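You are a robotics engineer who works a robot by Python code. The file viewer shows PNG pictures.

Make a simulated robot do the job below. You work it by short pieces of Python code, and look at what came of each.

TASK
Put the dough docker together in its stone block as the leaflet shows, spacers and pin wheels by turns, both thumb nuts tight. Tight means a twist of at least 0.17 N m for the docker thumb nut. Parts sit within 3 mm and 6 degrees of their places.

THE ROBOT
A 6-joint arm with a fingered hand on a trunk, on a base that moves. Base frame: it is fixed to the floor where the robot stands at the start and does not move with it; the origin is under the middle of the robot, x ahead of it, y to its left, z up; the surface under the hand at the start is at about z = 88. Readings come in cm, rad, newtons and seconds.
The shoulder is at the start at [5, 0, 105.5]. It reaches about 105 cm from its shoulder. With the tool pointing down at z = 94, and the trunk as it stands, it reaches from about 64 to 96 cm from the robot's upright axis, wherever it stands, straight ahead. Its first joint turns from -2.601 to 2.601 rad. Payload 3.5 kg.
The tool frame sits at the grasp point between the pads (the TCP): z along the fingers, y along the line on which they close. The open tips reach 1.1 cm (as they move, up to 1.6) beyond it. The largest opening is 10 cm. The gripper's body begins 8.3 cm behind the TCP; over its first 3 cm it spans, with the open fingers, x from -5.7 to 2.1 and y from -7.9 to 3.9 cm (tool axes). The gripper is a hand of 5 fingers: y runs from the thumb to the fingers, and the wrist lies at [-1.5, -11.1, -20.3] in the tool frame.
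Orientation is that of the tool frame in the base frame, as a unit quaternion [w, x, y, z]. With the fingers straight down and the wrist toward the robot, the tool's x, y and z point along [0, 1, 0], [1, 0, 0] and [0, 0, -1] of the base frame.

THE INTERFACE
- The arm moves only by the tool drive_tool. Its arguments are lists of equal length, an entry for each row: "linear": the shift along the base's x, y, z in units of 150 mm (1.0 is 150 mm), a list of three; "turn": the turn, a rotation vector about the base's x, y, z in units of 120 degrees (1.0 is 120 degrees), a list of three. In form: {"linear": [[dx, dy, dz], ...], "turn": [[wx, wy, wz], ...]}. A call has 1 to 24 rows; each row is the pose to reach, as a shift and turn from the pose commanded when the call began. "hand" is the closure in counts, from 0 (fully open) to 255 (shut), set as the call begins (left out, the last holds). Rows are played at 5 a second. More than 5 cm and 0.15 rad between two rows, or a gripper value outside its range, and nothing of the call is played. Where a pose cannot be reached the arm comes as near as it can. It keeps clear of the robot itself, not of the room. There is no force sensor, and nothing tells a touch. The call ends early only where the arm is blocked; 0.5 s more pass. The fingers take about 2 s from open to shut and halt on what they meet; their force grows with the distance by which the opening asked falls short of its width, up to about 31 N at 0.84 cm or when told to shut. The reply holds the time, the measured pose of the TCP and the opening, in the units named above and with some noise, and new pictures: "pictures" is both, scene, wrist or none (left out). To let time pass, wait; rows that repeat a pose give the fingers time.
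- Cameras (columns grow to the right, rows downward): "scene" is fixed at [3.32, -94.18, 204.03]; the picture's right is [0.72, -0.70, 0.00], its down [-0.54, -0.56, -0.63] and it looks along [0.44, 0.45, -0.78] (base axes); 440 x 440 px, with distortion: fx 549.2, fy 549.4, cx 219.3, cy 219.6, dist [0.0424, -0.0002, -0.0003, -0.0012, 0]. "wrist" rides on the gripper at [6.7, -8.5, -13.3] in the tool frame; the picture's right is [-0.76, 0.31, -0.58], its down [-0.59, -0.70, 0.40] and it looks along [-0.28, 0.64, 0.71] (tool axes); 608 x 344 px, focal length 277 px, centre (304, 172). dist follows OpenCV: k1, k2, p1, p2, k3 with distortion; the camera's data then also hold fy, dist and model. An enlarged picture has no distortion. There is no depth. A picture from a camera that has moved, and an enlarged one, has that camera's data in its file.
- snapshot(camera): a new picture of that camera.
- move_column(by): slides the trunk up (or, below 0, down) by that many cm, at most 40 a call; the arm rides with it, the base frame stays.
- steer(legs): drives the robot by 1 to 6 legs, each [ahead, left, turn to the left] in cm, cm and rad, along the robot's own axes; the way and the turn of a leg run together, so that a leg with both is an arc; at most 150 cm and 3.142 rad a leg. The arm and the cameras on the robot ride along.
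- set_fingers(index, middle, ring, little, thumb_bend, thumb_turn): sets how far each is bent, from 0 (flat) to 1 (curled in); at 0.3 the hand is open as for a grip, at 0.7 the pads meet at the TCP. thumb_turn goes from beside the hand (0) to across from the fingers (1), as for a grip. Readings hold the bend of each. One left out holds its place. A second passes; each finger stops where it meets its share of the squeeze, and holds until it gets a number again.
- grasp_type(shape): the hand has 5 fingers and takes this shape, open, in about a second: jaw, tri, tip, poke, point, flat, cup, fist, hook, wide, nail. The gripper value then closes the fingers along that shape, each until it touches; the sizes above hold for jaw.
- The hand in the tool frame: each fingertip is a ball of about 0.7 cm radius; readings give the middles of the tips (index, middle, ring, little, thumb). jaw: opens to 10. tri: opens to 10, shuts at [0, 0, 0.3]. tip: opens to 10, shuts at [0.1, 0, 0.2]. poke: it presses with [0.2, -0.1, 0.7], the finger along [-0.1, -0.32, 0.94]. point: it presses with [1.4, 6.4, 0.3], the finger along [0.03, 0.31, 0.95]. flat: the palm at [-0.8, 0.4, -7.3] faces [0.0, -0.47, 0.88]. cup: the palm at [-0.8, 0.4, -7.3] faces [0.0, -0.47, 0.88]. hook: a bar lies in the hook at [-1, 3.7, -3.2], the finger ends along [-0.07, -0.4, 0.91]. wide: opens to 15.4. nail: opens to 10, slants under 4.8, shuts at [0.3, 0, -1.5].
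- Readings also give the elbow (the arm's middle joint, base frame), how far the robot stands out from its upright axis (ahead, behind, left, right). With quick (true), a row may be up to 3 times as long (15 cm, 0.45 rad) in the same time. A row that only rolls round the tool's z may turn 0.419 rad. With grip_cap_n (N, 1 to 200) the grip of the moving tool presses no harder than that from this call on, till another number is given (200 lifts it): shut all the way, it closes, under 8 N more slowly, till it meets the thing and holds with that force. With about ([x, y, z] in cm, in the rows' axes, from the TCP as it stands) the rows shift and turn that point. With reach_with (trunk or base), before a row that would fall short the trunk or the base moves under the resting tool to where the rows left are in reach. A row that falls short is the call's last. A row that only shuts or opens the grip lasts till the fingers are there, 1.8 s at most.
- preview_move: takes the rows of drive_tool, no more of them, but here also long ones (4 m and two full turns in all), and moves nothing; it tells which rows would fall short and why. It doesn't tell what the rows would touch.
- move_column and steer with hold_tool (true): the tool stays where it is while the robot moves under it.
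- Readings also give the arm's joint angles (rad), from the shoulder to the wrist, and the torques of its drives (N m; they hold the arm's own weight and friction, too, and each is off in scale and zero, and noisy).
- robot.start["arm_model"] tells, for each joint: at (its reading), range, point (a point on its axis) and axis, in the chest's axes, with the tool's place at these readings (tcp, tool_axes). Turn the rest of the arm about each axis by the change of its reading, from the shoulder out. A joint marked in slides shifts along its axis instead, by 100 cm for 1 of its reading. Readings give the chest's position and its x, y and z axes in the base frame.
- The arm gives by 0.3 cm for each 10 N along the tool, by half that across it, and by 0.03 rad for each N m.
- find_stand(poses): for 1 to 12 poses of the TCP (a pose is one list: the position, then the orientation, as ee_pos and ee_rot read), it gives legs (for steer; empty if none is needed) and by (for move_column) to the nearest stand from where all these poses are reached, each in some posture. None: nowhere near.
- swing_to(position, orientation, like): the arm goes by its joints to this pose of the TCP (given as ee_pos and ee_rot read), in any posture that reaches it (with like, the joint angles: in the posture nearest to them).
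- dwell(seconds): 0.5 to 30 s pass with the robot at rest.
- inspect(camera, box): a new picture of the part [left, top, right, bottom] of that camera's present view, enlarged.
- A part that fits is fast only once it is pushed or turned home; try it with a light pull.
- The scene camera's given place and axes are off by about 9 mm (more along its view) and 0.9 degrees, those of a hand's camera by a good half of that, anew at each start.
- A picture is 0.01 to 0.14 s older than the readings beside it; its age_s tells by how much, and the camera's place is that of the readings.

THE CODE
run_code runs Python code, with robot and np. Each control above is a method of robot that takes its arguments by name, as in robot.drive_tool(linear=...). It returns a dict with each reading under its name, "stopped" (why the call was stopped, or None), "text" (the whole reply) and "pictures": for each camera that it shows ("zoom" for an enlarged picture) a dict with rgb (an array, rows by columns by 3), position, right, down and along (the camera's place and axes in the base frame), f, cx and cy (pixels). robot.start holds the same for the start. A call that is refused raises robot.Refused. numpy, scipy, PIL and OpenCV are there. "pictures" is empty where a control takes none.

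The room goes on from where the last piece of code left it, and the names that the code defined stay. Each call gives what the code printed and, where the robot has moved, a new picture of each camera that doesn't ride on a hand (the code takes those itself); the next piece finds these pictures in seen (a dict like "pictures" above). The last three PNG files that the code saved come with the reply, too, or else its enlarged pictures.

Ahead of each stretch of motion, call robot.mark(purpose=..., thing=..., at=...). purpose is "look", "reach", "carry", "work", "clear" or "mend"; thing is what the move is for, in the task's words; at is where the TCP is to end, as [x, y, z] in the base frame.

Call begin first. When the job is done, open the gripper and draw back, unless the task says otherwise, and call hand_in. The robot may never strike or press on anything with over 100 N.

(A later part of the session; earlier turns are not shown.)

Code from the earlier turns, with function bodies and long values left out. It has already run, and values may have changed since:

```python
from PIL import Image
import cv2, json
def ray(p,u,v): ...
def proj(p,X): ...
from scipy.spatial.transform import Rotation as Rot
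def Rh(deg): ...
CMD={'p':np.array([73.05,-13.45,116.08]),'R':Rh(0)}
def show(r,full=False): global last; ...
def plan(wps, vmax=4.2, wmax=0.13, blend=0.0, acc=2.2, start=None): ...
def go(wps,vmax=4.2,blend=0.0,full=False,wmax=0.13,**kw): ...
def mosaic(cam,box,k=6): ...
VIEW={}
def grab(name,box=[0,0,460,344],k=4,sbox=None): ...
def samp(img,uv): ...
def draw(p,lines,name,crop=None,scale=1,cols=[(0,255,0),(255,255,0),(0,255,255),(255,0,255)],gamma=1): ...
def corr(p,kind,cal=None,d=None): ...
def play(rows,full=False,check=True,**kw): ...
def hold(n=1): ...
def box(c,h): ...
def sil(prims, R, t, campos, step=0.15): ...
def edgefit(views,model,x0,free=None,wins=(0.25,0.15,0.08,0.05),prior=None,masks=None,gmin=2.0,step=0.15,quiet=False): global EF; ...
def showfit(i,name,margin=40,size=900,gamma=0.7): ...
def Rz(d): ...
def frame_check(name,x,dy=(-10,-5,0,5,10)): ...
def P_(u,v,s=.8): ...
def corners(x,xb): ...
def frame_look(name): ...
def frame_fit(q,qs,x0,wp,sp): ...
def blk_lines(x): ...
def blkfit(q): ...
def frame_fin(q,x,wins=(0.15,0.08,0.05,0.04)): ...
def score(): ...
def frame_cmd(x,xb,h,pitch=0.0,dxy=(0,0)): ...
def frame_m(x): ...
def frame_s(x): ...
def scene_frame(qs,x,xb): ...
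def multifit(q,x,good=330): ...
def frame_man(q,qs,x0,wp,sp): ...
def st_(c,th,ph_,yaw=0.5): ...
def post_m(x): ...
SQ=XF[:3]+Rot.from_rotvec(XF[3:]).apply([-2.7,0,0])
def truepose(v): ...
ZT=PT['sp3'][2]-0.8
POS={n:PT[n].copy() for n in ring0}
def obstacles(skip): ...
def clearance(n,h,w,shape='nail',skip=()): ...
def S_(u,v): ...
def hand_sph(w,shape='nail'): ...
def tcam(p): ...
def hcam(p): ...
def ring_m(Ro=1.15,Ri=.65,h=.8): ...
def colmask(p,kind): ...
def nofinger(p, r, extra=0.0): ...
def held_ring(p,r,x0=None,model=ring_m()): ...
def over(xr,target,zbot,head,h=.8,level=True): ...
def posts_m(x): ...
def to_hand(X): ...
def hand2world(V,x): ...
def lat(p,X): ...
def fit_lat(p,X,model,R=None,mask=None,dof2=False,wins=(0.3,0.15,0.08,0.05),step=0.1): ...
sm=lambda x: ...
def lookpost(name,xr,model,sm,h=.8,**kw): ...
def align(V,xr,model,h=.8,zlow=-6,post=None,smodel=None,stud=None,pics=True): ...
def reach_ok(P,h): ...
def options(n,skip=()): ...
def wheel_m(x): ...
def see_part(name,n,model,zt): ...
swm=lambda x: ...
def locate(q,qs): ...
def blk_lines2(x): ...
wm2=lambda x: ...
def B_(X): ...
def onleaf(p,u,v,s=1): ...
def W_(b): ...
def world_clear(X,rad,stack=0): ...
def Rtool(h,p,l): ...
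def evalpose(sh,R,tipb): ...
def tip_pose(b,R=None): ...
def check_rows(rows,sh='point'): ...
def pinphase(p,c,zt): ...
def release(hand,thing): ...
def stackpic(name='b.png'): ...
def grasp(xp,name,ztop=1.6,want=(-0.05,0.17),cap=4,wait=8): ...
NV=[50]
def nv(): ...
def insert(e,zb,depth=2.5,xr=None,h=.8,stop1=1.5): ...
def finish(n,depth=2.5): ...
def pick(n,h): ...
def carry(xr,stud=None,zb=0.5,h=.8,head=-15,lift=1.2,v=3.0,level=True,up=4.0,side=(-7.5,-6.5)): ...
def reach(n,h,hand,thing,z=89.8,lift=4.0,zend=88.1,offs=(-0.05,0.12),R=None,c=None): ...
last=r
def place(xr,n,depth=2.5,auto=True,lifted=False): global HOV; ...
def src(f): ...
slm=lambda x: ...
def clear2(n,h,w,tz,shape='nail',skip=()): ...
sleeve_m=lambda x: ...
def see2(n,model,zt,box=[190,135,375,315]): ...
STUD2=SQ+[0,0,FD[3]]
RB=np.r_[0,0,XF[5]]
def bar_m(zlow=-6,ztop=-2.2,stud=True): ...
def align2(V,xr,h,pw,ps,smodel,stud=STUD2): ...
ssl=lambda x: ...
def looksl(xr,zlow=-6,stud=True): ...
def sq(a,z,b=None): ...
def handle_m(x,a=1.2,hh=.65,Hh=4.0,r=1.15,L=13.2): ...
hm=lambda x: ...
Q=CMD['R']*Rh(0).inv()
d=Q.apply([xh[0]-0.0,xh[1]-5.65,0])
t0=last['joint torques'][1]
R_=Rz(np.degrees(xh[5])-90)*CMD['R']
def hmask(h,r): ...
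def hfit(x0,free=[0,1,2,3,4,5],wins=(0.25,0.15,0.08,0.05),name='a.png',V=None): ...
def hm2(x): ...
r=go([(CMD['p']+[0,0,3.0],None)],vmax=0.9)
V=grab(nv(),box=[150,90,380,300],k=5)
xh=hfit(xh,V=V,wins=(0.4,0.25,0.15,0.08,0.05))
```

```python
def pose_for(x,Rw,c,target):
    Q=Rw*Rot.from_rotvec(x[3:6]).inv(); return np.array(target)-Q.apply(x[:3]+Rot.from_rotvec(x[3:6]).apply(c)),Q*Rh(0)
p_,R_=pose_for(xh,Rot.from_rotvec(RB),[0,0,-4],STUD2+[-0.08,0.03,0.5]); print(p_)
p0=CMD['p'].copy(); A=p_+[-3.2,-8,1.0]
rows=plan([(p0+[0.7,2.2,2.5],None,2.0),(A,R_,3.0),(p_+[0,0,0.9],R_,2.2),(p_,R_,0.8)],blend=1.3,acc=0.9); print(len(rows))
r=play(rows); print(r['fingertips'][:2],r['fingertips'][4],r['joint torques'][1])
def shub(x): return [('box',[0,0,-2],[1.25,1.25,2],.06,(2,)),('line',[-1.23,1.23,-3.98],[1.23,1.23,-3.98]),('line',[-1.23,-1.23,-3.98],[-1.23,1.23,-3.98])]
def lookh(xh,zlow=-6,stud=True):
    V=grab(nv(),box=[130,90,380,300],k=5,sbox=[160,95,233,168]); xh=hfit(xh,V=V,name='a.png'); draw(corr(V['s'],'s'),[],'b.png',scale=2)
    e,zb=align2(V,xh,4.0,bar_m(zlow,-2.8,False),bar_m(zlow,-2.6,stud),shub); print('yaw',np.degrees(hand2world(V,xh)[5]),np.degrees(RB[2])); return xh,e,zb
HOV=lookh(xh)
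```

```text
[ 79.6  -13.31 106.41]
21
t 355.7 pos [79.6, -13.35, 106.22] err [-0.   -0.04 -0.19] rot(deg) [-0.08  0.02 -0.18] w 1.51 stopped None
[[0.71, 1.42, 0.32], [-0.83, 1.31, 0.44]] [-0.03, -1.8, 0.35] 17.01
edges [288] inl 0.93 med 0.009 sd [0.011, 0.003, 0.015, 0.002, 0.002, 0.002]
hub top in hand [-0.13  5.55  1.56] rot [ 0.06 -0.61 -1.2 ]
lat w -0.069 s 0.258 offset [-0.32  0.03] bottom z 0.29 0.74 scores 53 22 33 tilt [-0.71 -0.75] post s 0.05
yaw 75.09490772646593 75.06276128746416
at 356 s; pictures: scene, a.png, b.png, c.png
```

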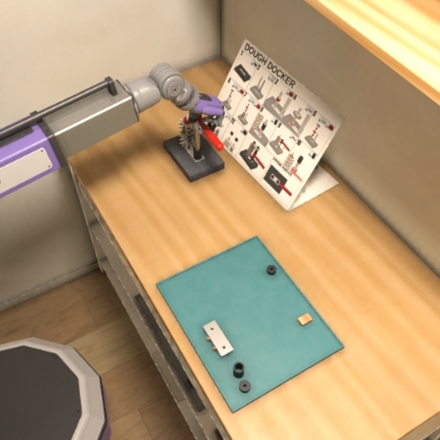

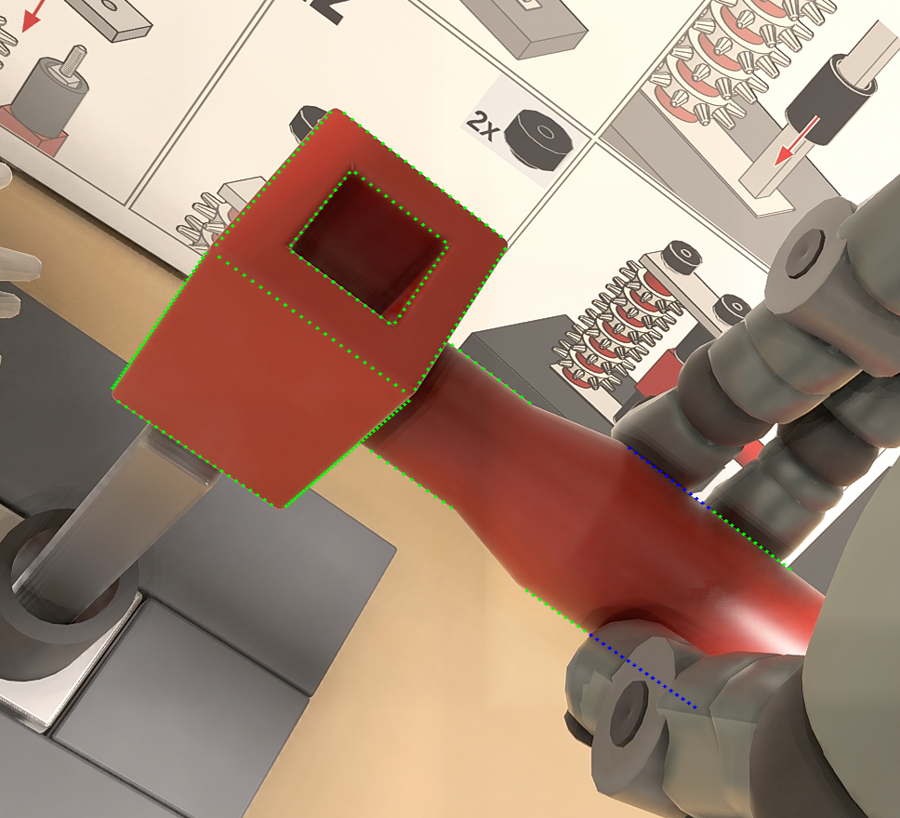

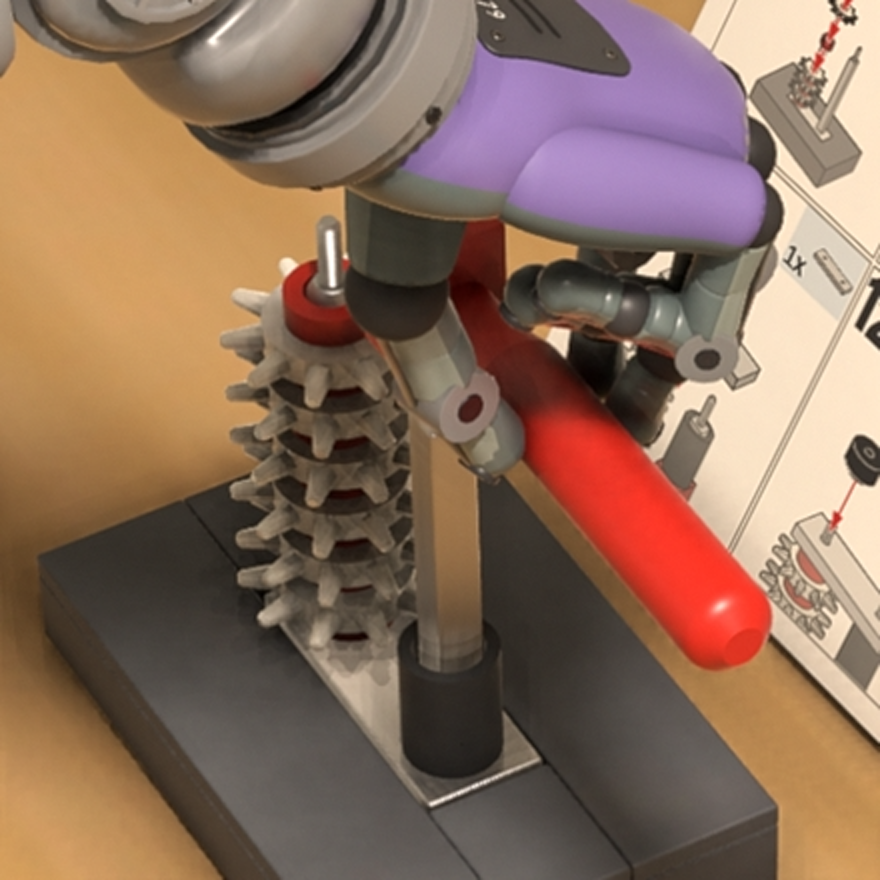

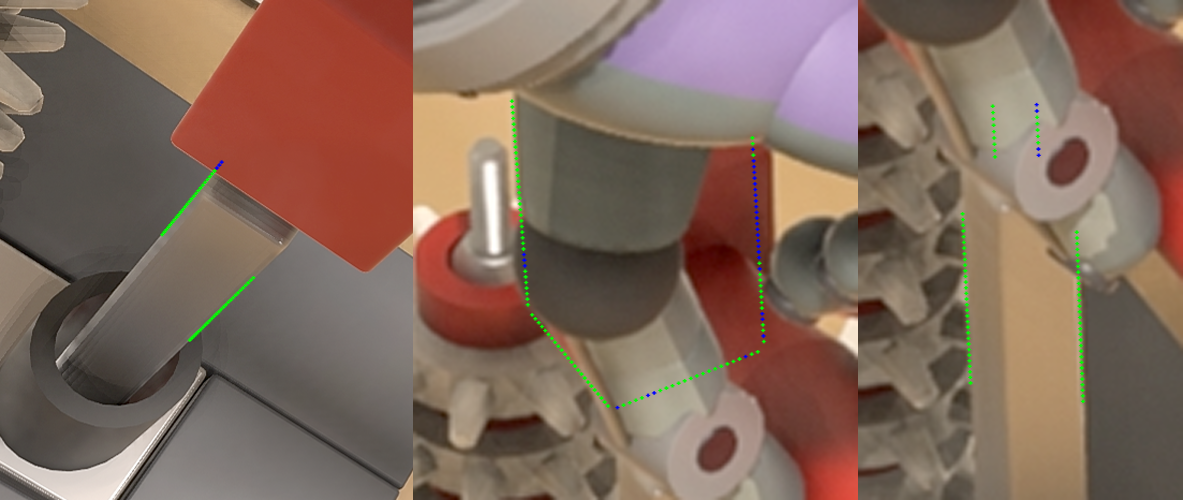

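```python
def redmask(p,d=3):
    im=cv2.GaussianBlur(p['rgb'],(0,0),0.8).astype(float); red=(im[...,0]>1.9*im[...,1])&(im[...,0]>1.9*im[...,2])&(im[...,0]>50)
    k=np.ones((2*d+1,2*d+1),np.uint8); near=cv2.dilate(red.astype(np.uint8),k)>0; inner=cv2.erode(red.astype(np.uint8),k)>0; M=near&~inner
    return lambda uv,P: M[np.clip(uv[:,1].astype(int),0,M.shape[0]-1),np.clip(uv[:,0].astype(int),0,M.shape[1]-1)]
def shaft(x): return [('box',[0,0,-2],[1.25,1.25,2],.06,(0,2)),('cyl',[-12.6,0,-2],[-4.2,0,-2],1.1),('cyl',[-2.8,0,-2],[-1.5,0,-2],.8)]
def halign(V,xh,zlow=-8,ztop=-3.5):
    q=corr(V['w'],'w'); qs=corr(V['s'],'s'); xw=hand2world(V,xh); Rw=Rot.from_rotvec(xw[3:]); cb=xw[:3]+Rw.apply([0,0,-4])
    aw,nw,s1=fit_lat(q,STUD2,bar_m(zlow,ztop,False),R=RB,wins=(0.3,0.15,0.08,0.05)); i1=showfit(0,None,size=600,margin=150)
    as_,ns,s2=fit_lat(qs,STUD2,bar_m(-8,-4.2,False),R=RB,wins=(0.2,0.1,0.05))
    xs,_,s3=fit_lat(qs,xw[:3],shaft,R=xw[3:],dof2=True,mask=redmask(qs,5),wins=(0.25,0.12,0.07,0.05)); i2=showfit(0,None,size=700,margin=20)
    cs=xs[:3]+Rw.apply([0,0,-4]); ew,es=(cb-aw[:3])@nw,(cs-as_[:3])@ns; e=np.linalg.solve([nw[:2],ns[:2]],[ew,es])
    o,d=ray(qs,*proj(qs,cs)); P=as_[:2]+e; zs=(o+d*((P-o[:2])@d[:2])/(d[:2]@d[:2]))[2]-STUD2[2]
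    print('lat w %.3f s %.3f'%(ew,es),'offset',e,'bottom z',round(cb[2]-STUD2[2],2),round(zs,2),'scores',s1,s2,s3,'tilt',np.degrees(np.cross([0,0,1],Rw.apply([0,0,1])))[:2],'post s',round((as_[:3]-STUD2)@ns,3),'plain',cb-STUD2)
    I=(i1,i2); H=max(i.shape[0] for i in I); Image.fromarray(np.hstack([np.pad(i,((0,H-i.shape[0]),(0,0),(0,0))) for i in I])).save('c.png')
    return e,zs
V=VIEW['v%d'%NV[0]]; xh=HOV[0]; e,zb=halign(V,xh)
```

```text
lat w -0.074 s 0.020 offset [-0.07 -0.05] bottom z 0.29 0.35 scores 78 41 44 tilt [-0.71 -0.75] post s 0.047 plain [-0.06 -0.22  0.29]
at 356 s; pictures: c.png
```

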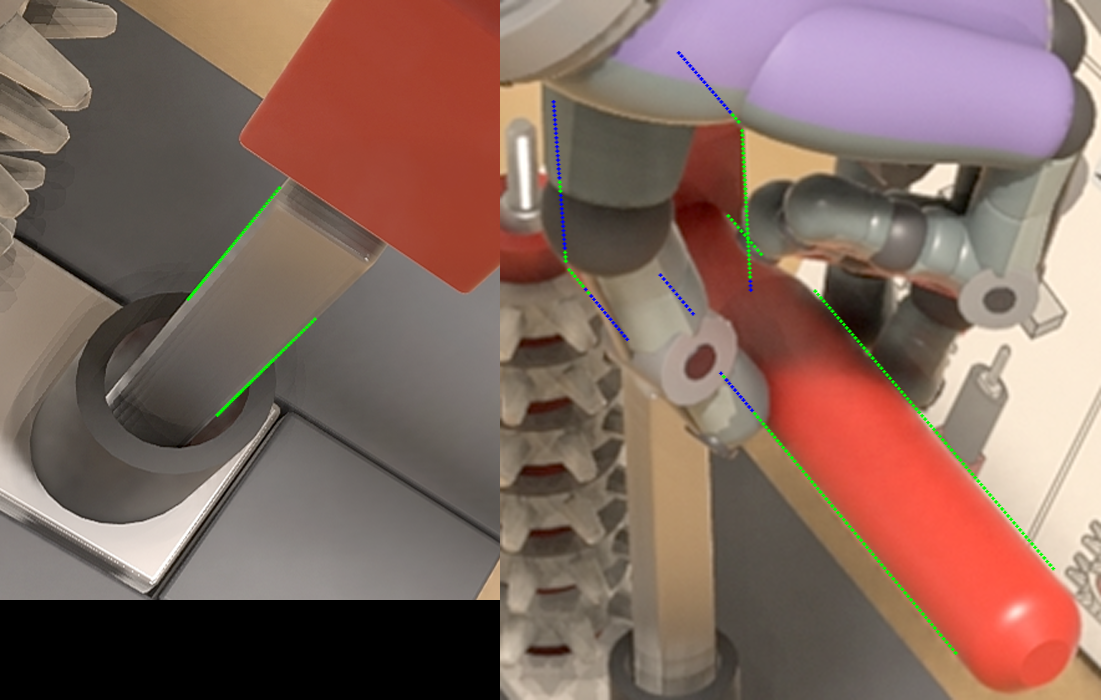

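```python
t0=last['joint torques'][1]; p=CMD['p']+np.r_[-e,0]
r=go([(p+[0,0,-0.3],None,0.5),(p+[0,0,-(zb+1.35)],None,0.7)]); print(t0-r['joint torques'][1],r['fingertips'][:2],r['fingertips'][4])
V=grab(nv(),box=[130,90,380,300],k=5,sbox=[160,95,233,168]); xh=hfit(xh,V=V,name='a.png'); e,zb=halign(V,xh,ztop=-4.0)
```

```text
t 356.7 pos [79.68, -13.38, 104.71] err [ 0.   -0.12 -0.  ] rot(deg) [-0.26 -0.12 -0.02] w 1.52 stopped None
-0.6199999999999974 [[0.94, 1.28, 0.4], [-0.86, 1.32, 0.36]] [-0.03, -1.8, 0.35]
edges [288] inl 0.94 med 0.008 sd [0.012, 0.003, 0.016, 0.002, 0.002, 0.001]
hub top in hand [-0.22  5.56  1.48] rot [-0.75 -1.22 -0.66]
lat w 0.004 s 0.047 offset [-0.04  0.02] bottom z -1.45 -1.56 scores 64 33 99 tilt [-1.91 -1.07] post s 0.049 plain [-0.02 -0.06 -1.45]
at 357 s; pictures: scene, a.png, c.png
```

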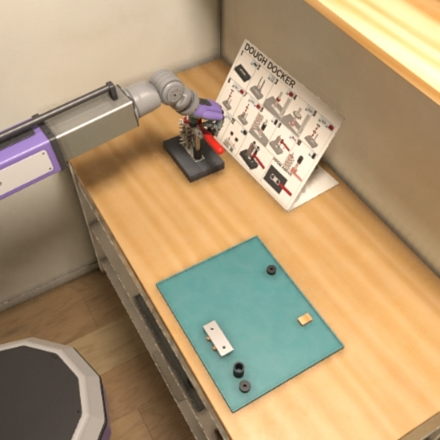

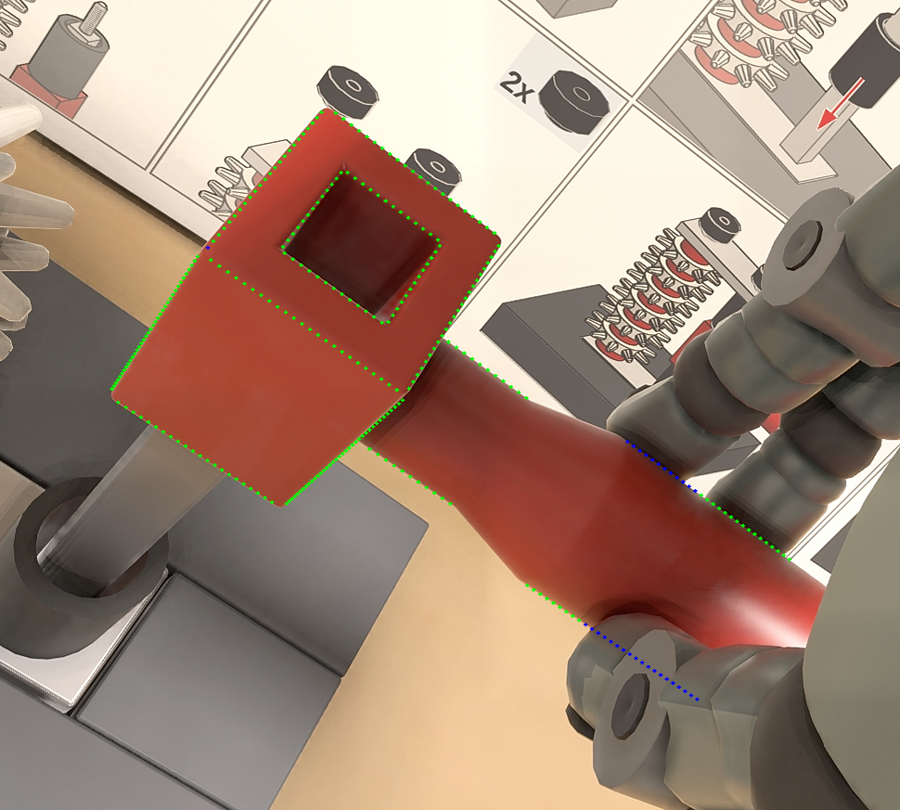

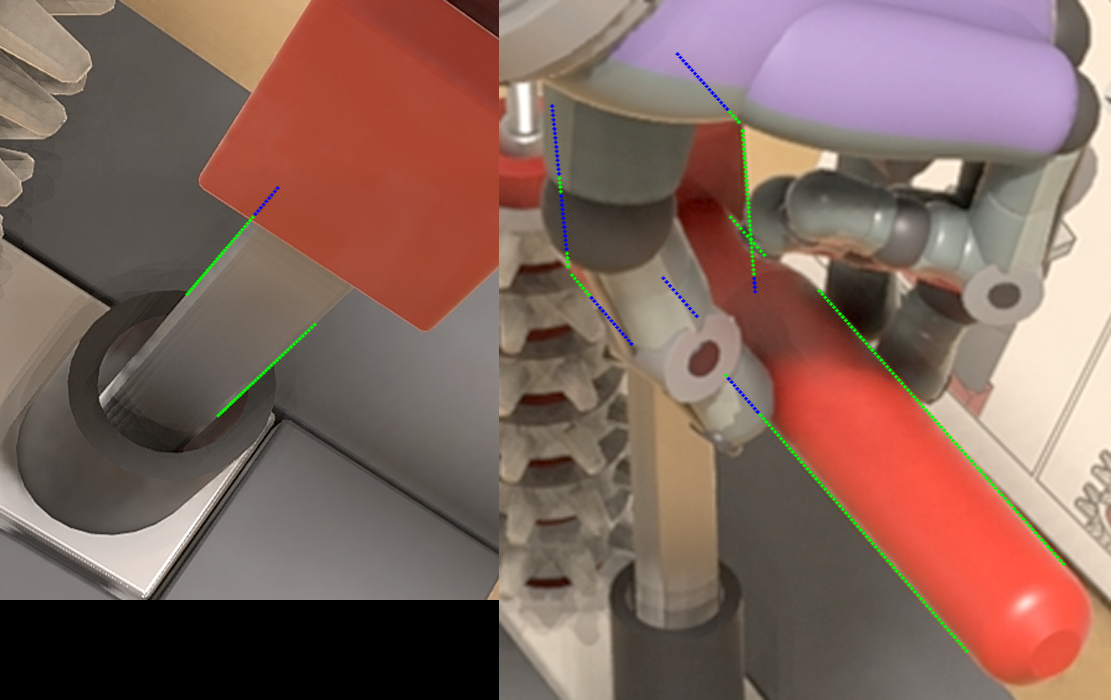

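```python
def corrected(x,c,e,Rw=None):
    Q=CMD['R']*Rh(0).inv(); cw=CMD['p']+Q.apply(x[:3]+Rot.from_rotvec(x[3:6]).apply(c))+np.r_[-e,0]
    return pose_for(x,Rot.from_rotvec(RB) if Rw is None else Rw,c,cw)
p,R_=corrected(xh,[0,0,-4],e); print(p-CMD['p'],(R_*CMD['R'].inv()).as_rotvec(degrees=True)); t0=last['joint torques'][1]
r=play(plan([(p,R_,0.3),(p+[0,0,-1.0],None,0.35)],wmax=0.02)); print(t0-r['joint torques'][1],r['fingertips'][:2],r['fingertips'][4])
V=grab(nv(),box=[130,90,380,300],k=5,sbox=[160,95,233,168]); xh=hfit(xh,V=V,name='a.png'); e,zb=halign(V,xh,zlow=-8.5,ztop=-5.0)
```

```text
[ 0.03 -0.08 -0.14] [ 1.68  1.   -0.66]
t 358.1 pos [79.62, -13.4, 103.5] err [-0.09 -0.06 -0.07] rot(deg) [-0.29 -0.26  0.15] w 1.52 stopped None
0.2699999999999996 [[0.94, 1.28, 0.4], [-0.86, 1.32, 0.36]] [-0.03, -1.8, 0.35]
edges [289] inl 0.94 med 0.01 sd [0.013, 0.003, 0.016, 0.002, 0.002, 0.002]
hub top in hand [-0.22  5.55  1.5 ] rot [-0.5  -1.07 -0.51]
lat w -0.038 s -0.045 offset [ 0.02 -0.05] bottom z -2.57 -2.51 scores 64 31 84 tilt [-0.06 -0.09] post s 0.052 plain [ 0.   -0.05 -2.57]
at 358 s; pictures: scene, a.png, c.png
```

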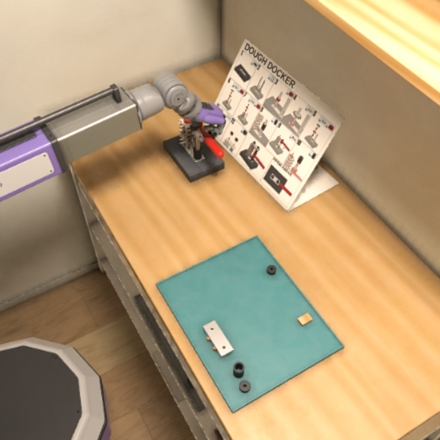

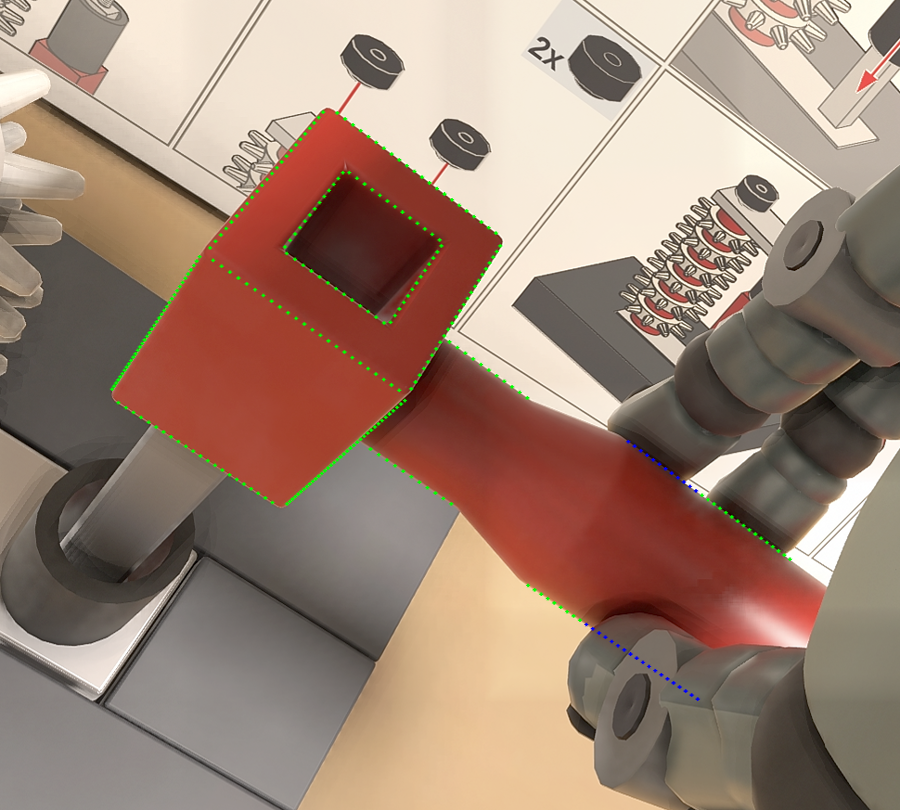

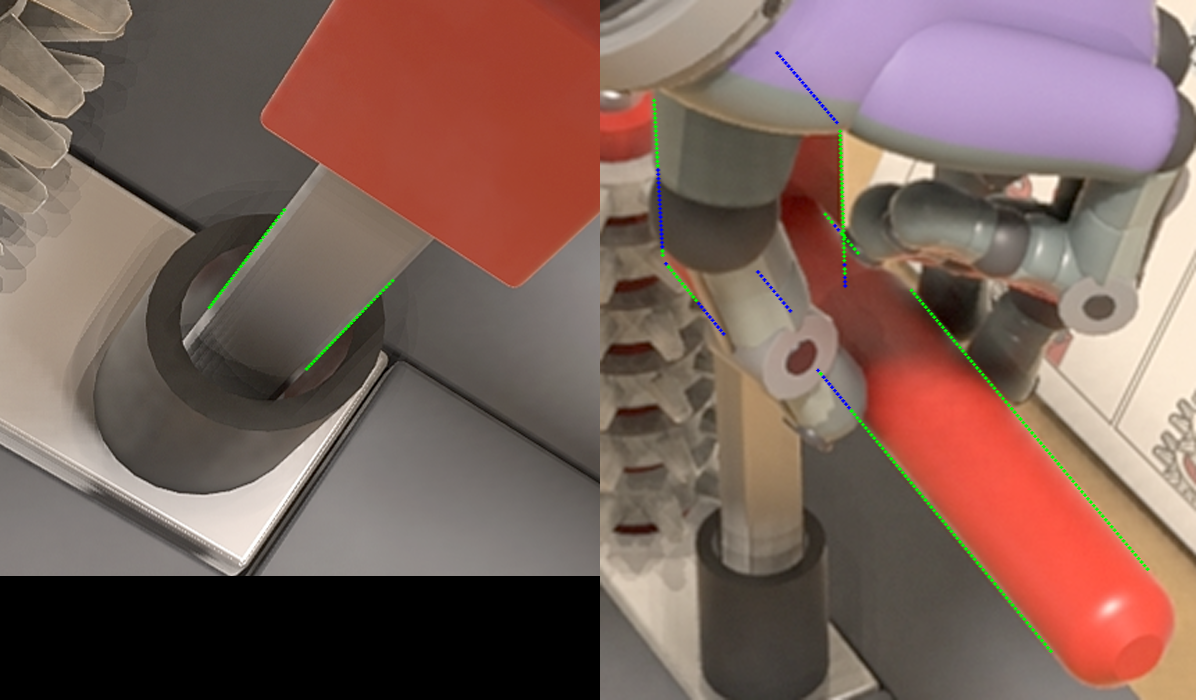

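```python
t0=last['joint torques'][1]; p=CMD['p']+np.r_[-e,0]
r=go([(p+[0,0,-0.5],None),(p+[0,0,-3.3],None)],vmax=0.8); load=t0-r['joint torques'][1]; print(load,r['fingertips'][:2],r['fingertips'][4])
V=grab(nv(),box=[130,90,380,300],k=5); xh2=hfit(xh,V=V,name='a.png')
assert load<2 and abs(xh2[2]-xh[2])<0.25
r=go([(p+[0,0,-6.0],None,0.8),(p+[0,0,-6.65],None,0.3)]); load=t0-r['joint torques'][1]; print(load,r['fingertips'][:2],r['fingertips'][4])
V=grab(nv(),box=[130,90,380,300],k=5,sbox=[160,105,233,178]); xh2=hfit(xh,V=V,name='a.png'); draw(corr(V['s'],'s'),[],'b.png',scale=2);
```

```text
t 359.5 pos [79.72, -13.38, 100.38] err [ 0.03 -0.09  0.11] rot(deg) [-0.29 -0.26  0.15] w 1.52 stopped None
0.6600000000000001 [[0.94, 1.28, 0.4], [-0.86, 1.32, 0.36]] [-0.03, -1.8, 0.35]
edges [286] inl 0.94 med 0.006 sd [0.01, 0.002, 0.014, 0.002, 0.002, 0.001]
hub top in hand [-0.22  5.57  1.49] rot [-1.12 -0.81 -0.8 ]
t 361.1 pos [79.85, -13.5, 96.99] err [ 0.16 -0.21  0.07] rot(deg) [-0.18 -0.03  0.06] w 1.52 stopped None
-0.6400000000000006 [[0.94, 1.28, 0.4], [-0.86, 1.32, 0.36]] [-0.03, -1.8, 0.35]
edges [263] inl 0.87 med 0.007 sd [0.011, 0.002, 0.016, 0.002, 0.002, 0.002]
hub top in hand [-0.21  5.57  1.47] rot [-1.24 -0.61 -0.9 ]
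at 361 s; pictures: scene, a.png, b.png
```

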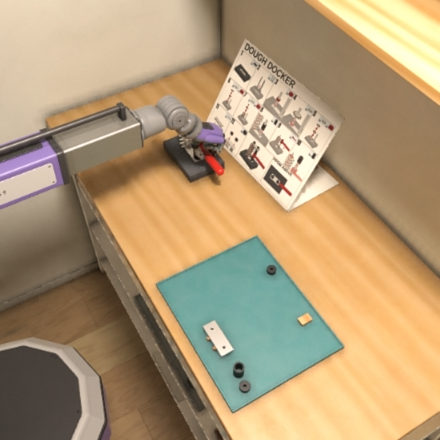

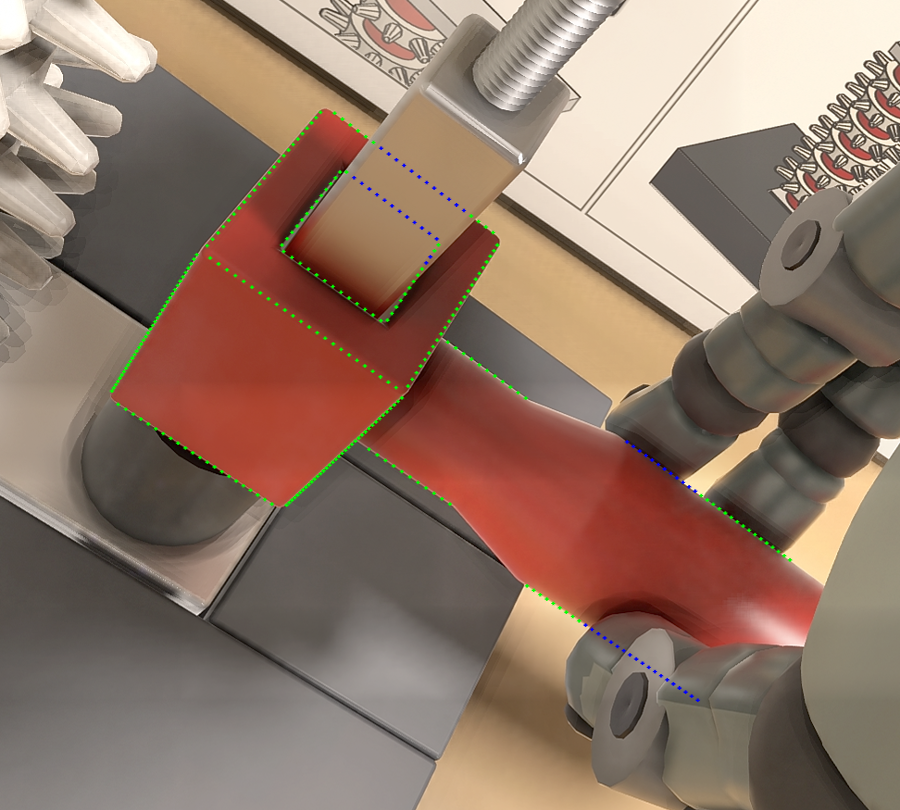

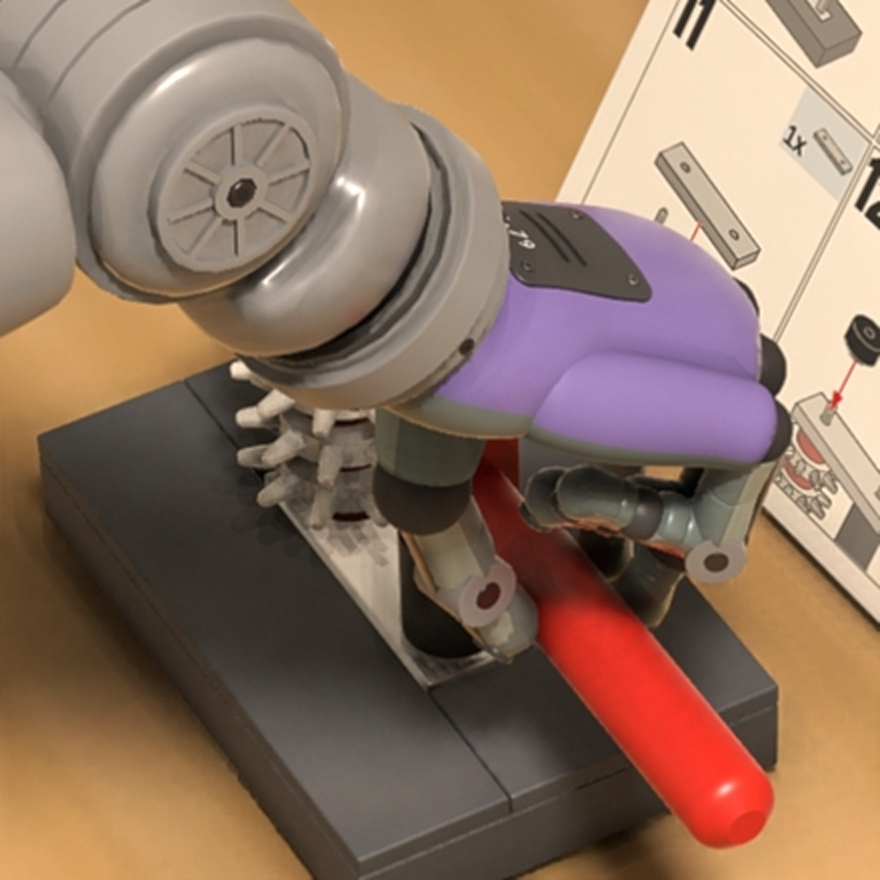

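```python
t0=last['joint torques'][1]
r=go([(CMD['p']+[0,0,-0.17],None)],vmax=0.3); print(t0-r['joint torques'][1])
V=grab(nv(),box=[130,90,380,300],k=5); xh3=hfit(xh,V=V,name='a.png')
robot.mark(purpose='clear',thing='handle',at=[float(v) for v in CMD['p']+[0,0,6]])
r=play(hold(2),hand=160,check=False); print(r['fingertips'])
V=grab(nv(),box=[130,90,380,300],k=5); xh3=hfit(xh,V=V,name='b.png')
for k in('hub','hend'): POS.pop(k)
```

```text
t 361.5 pos [79.76, -13.35, 96.83] err [ 0.07 -0.06  0.08] rot(deg) [-0.36 -0.17 -0.01] w 1.55 stopped None
1.1000000000000014
edges [268] inl 0.87 med 0.008 sd [0.012, 0.002, 0.018, 0.002, 0.002, 0.002]
hub top in hand [-0.17  5.58  1.51] rot [-1.17 -0.94 -1.79]
t 363.5 pos [79.76, -13.5, 96.69] err [ 0.07 -0.21 -0.06] rot(deg) [-0.36 -0.17 -0.01] w 3.77 stopped None
[[0.89, 2.52, 0.4], [-0.93, 2.56, 0.39], [-2.29, -1.72, -4.24], [-3.34, -1.52, -4.96], [0.05, -2.69, 0.28]]
edges [283] inl 0.87 med 0.008 sd [0.011, 0.003, 0.017, 0.002, 0.002, 0.002]
hub top in hand [-0.24  5.54  1.63] rot [ 1.04 -0.24 -1.11]
at 363 s; pictures: scene, a.png, b.png
```

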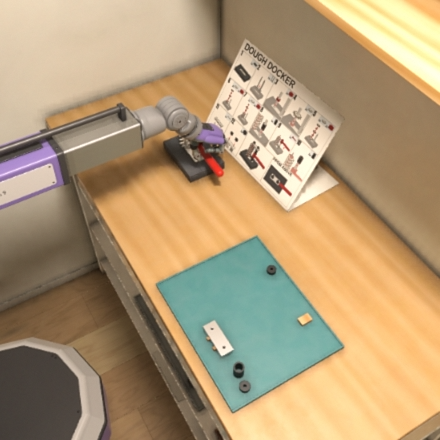

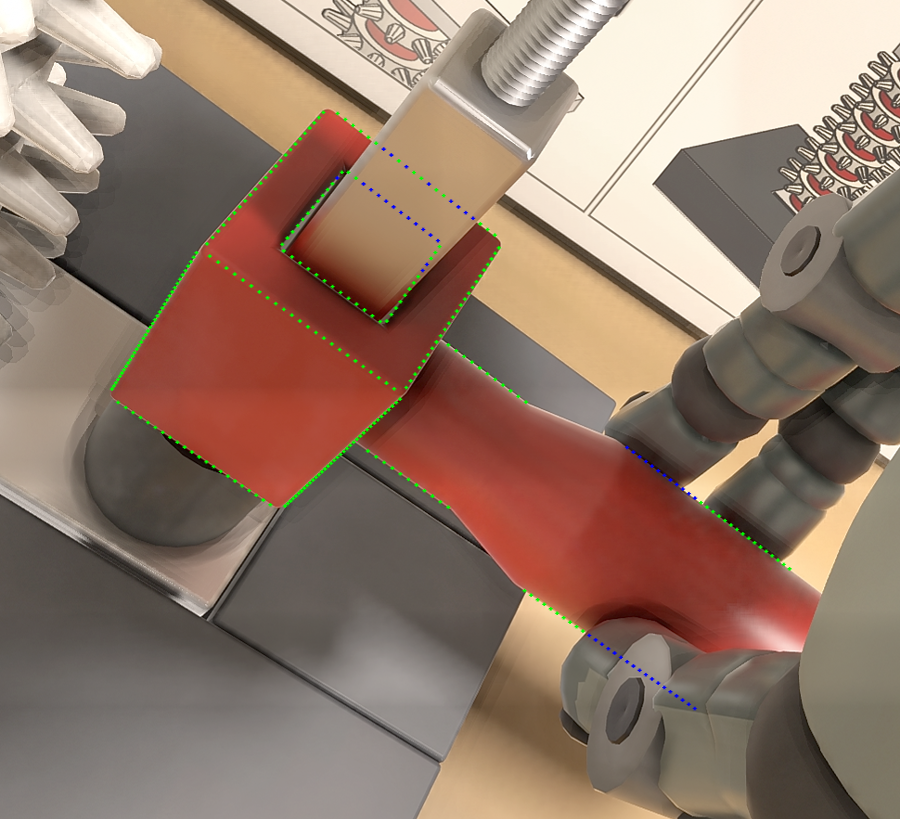

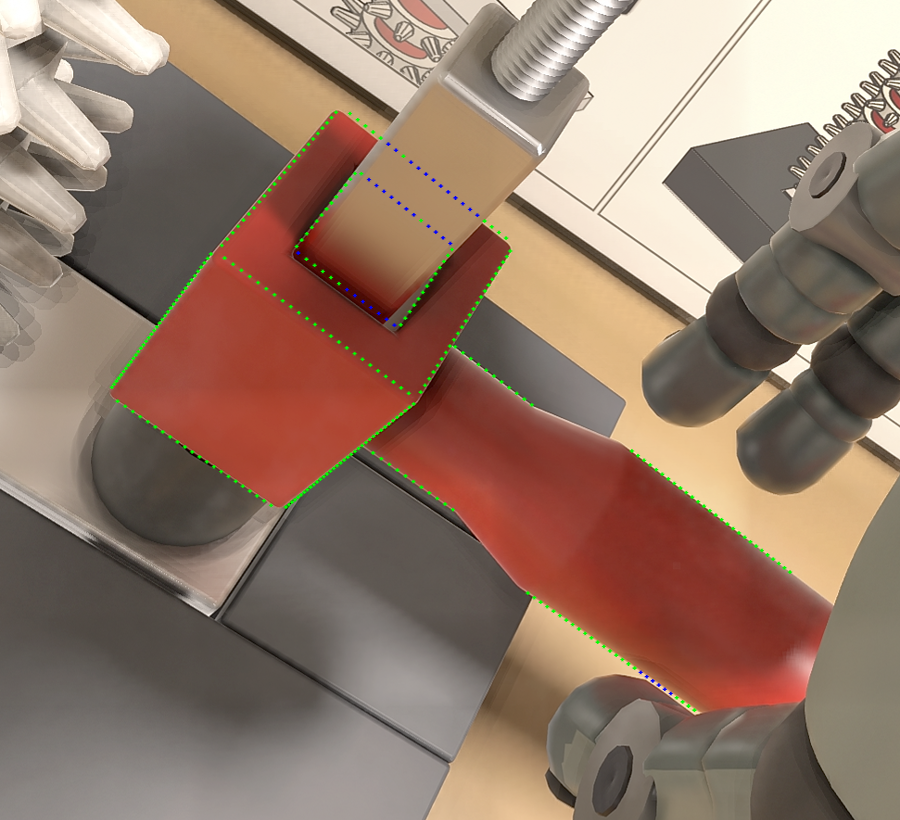

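```python
def travel(P,R,thing,zend,lift=4.0,vmax=4.0,hand=None):
    robot.mark(purpose='reach',thing=thing,at=[float(P[0]),float(P[1]),float(zend)])
    p0=CMD['p'].copy(); d=(P-p0)*[1,1,0]; d/=np.linalg.norm(d); Rm=Rot.from_rotvec((R*CMD['R'].inv()).as_rotvec()*0.12)*CMD['R']
    for v in np.arange(vmax,4.81,0.2):
        rows=plan([(p0+[0,0,lift],None,2.2),(p0+d*9+[0,0,lift+0.5],Rm),(P-d*3+[0,0,2],R),(P,R,2.0)],vmax=v,blend=1.0,wmax=0.14)
        if len(rows)<=24: break
    print(len(rows)); return play(rows,**({} if hand is None else dict(hand=hand)))
h_=-30; off=Rz(h_).apply([0,0.2,0]); P=np.r_[POS['sl2'][:2]-off[:2],96.0]
travel(P,Rh(h_),'sleeve',90.0,lift=4.2)
r=robot.grasp_type(shape='nail'); show(r)
r=go([(P+[0,0,-3.9],None)],vmax=0.7,hand=164); print(r['fingertips'])
xp=see2('sl2',sleeve_m,ZT+3.2); stackpic('b.png');
```

```text
20
t 368.6 pos [41.73, -61.88, 96.15] err [0.09 0.07 0.15] rot(deg) [0.04 0.16 0.  ] w 3.77 stopped None
t 369.5 pos [41.73, -61.88, 96.15] err [0.09 0.07 0.15] rot(deg) [0.04 0.16 0.  ] w 9.92 stopped None
t 371.3 pos [41.85, -62.05, 92.16] err [ 0.21 -0.1   0.06] rot(deg) [0.04 0.16 0.  ] w 3.75 stopped None
[[0.21, 2.54, -1.39], [-0.94, -1.21, -3.38], [-2.27, -1.7, -4.06], [-3.29, -1.6, -4.95], [0.07, -2.67, -1.36]]
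part in hand [-0.2   0.28  0.05] expected [-0.    0.2   0.03] score 319 361
at 371 s; pictures: scene, a.png, b.png
```

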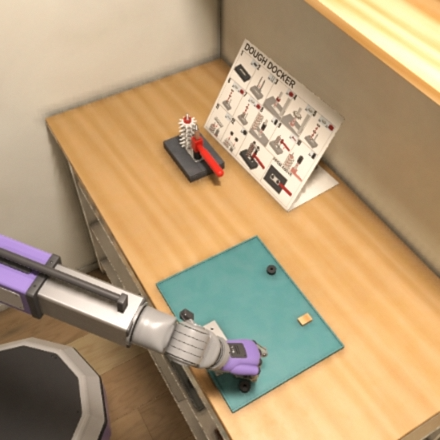

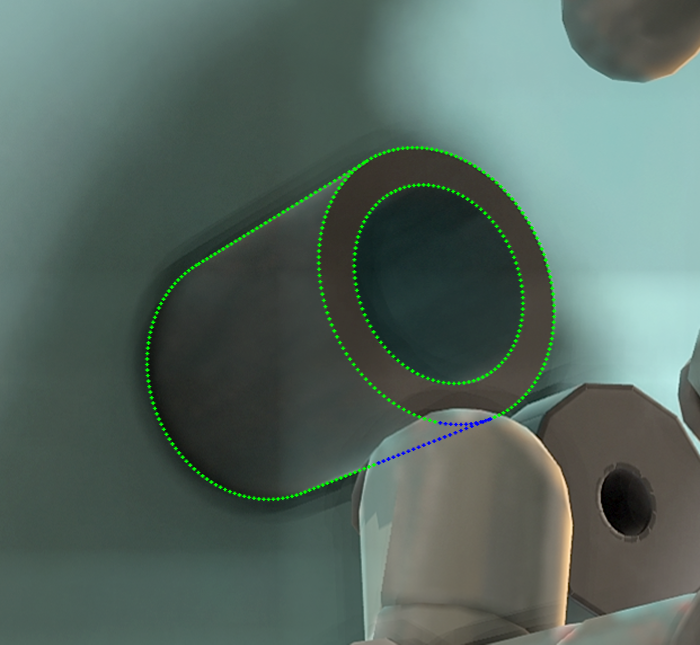

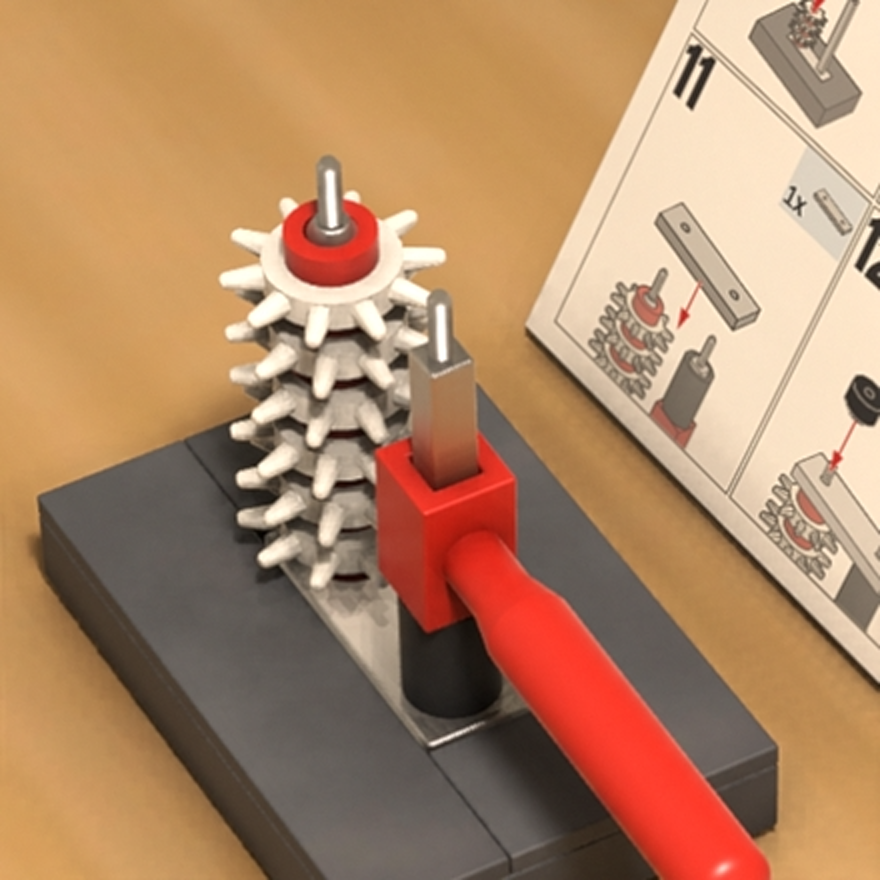

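```python
ASM=corr(mosaic('scene',[160,100,233,173]),'s')
Q=CMD['R']*Rh(0).inv(); d=Q.apply([xp[0]+0.05,xp[1]-0.2,0]); dz=2.2-xp[2]; t0=last['joint torques'][1]
r=go([(CMD['p']+d+[0,0,-0.5],None),(CMD['p']+d+[0,0,-dz],None)],vmax=0.8); print('contact torque',round(t0-r['joint torques'][1],1))
r=play(hold(8),hand=255,grip_cap_n=4,check=False); print(r['fingertips'][0],r['fingertips'][4],round(t0-r['joint torques'][1],1))
V=grab(nv(),box=[215,130,380,295],k=6); xr=held_ring(V['w'],last,np.r_[-0.1,0.2,2.2,0,0,0],sleeve_m); showfit(0,'b.png',size=800,margin=150);
```

```text
t 372.3 pos [41.75, -61.7, 89.94] err [ 0.2   0.1  -0.01] rot(deg) [0.04 0.16 0.  ] w 3.59 stopped None
contact torque 0.4
t 374.9 pos [41.73, -61.71, 89.97] err [0.18 0.09 0.02] rot(deg) [0.14 0.21 0.  ] w 1.91 stopped None
[0.24, 1.72, -1.39] [0.33, -1.75, -1.51] 0.6
edges [268] inl 0.99 med 0.005 sd [0.008, 0.006, 0.011, 0.001, 0.002]
in hand [-0.14  0.19  2.17] tilt [ 0.05 -1.14]
at 375 s; pictures: scene, b.png
```

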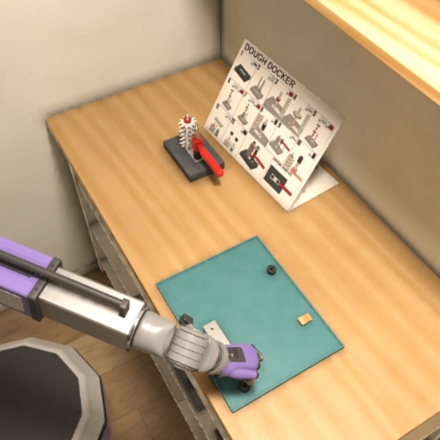

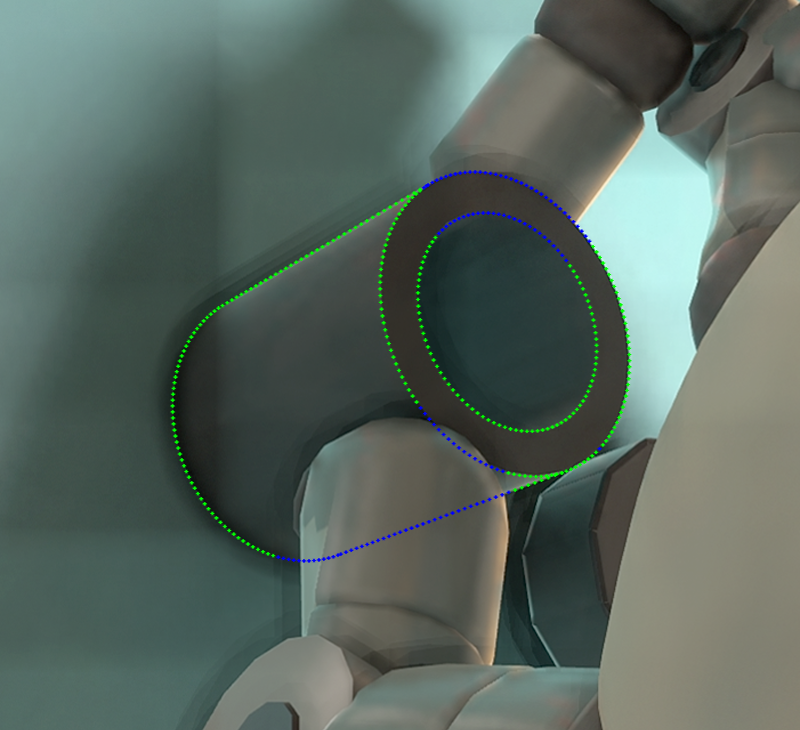

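```python
robot.mark(purpose='carry',thing='sleeve',at=[float(SQ[0]),float(SQ[1]),101.0])
x=xr.copy(); r=carry(x,stud=STUD2+[-0.1,0.05,0],zb=0.55,h=3.2,lift=1.2); assert r['gripper_width']>1.5
HOV=looksl(x,zlow=-4.9)
```

```text
rows 24 v 4.0
t 380.9 pos [80.87, -8.18, 104.92] err [ 0.04 -0.07 -0.19] rot(deg) [-0.35 -0.04 -0.11] w 1.9 stopped None
[0.3, 1.56, -1.34] [0.33, -1.75, -1.51] 16.51
edges [255] inl 1.0 med 0.004 sd [0.008, 0.006, 0.011, 0.001, 0.001]
in hand [-0.13  0.18  2.15] tilt [-0.18 -1.37]
lat w -0.237 s -0.031 offset [-0.14 -0.2 ] bottom z 0.3 0.33 scores 20 25 55 tilt [-0.56 -0.17] post s 0.045
at 381 s; pictures: scene, b.png, c.png
```

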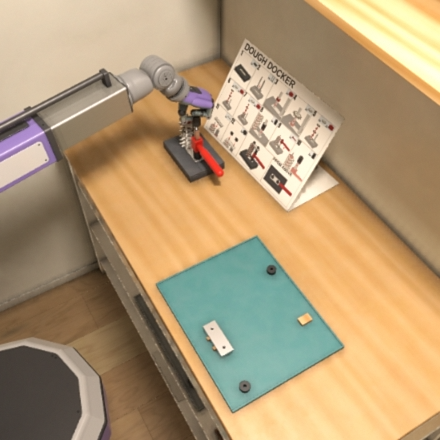

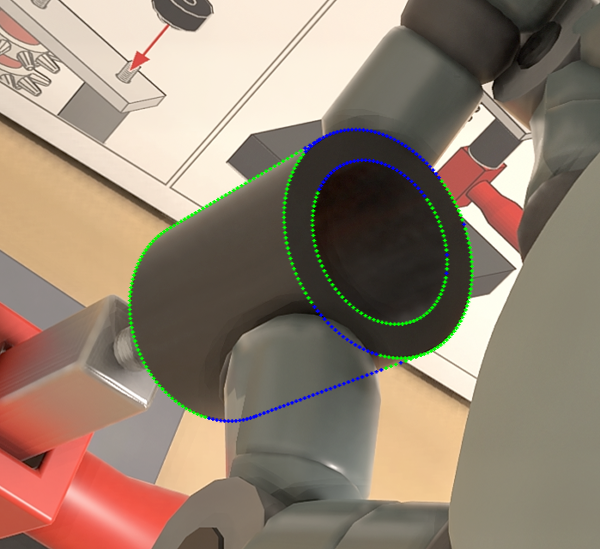

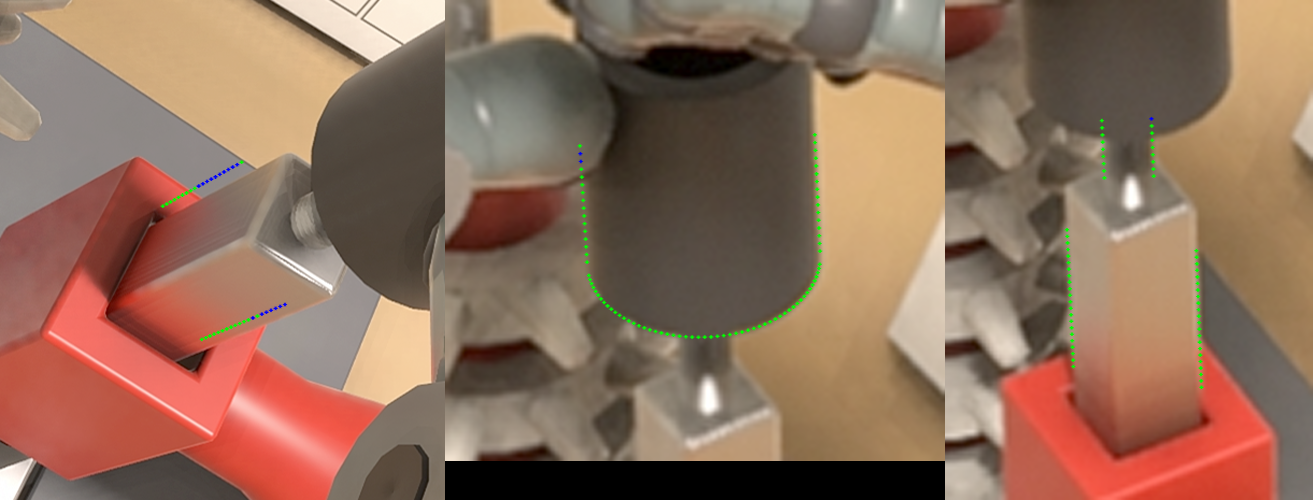

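```python
V=VIEW['v%d'%NV[0]]; xr=HOV[0]; q=corr(V['w'],'w'); nw,_=lat(q,STUD2)
def latscan(q,X,model,R,rng=0.4,st=0.01,mask=None):
    # mean edge strength along the model's outline against a sideways shift
    n,_=lat(q,X); im=cv2.GaussianBlur(q['rgb'],(0,0),0.8).astype(np.float32); Rr=Rot.from_rotvec(R); out=[]; ds=np.arange(-rng,rng+1e-6,st)
    P,T=sil(model(None),Rr,X,q['position'],0.05)
    for dn in ds:
        W=X+dn*n+Rr.apply(P); uv=proj(q,W); t=proj(q,W+0.01*Rr.apply(T))-uv; t/=np.linalg.norm(t,axis=1)[:,None]; nn=np.c_[-t[:,1],t[:,0]]
        g=np.sqrt(sum((samp(im[...,c],(uv+1.2*nn)[None])-samp(im[...,c],(uv-1.2*nn)[None]))**2 for c in range(3)))[0]; out.append(np.mean(np.log1p(g/3)))
    out=np.array(out); k=out.argmax(); return ds[k],out[k],np.sort(out[abs(ds-ds[k])>0.06])[-1]
print(latscan(q,STUD2,bar_m(-4.9,-2.1,False),RB))
dn=latscan(q,STUD2,bar_m(-4.9,-2.1,False),RB)[0]
aw,_,s=fit_lat(q,STUD2+dn*nw,bar_m(-4.9,-2.1,False),R=RB,wins=(0.04,0.04)); showfit(0,'a.png',size=700,margin=120)
xw=hand2world(V,xr); cb=xw[:3]+Rot.from_rotvec(xw[3:]).apply([0,0,-3.2]); print((aw[:3]-STUD2)@nw,s,(cb-aw[:3])@nw)
```

```text
(np.float64(-0.019999999999999685), np.float32(2.3219671), np.float32(0.91402495))
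-0.020637312331589122 30 -0.1011984664579396
at 381 s; pictures: a.png
```

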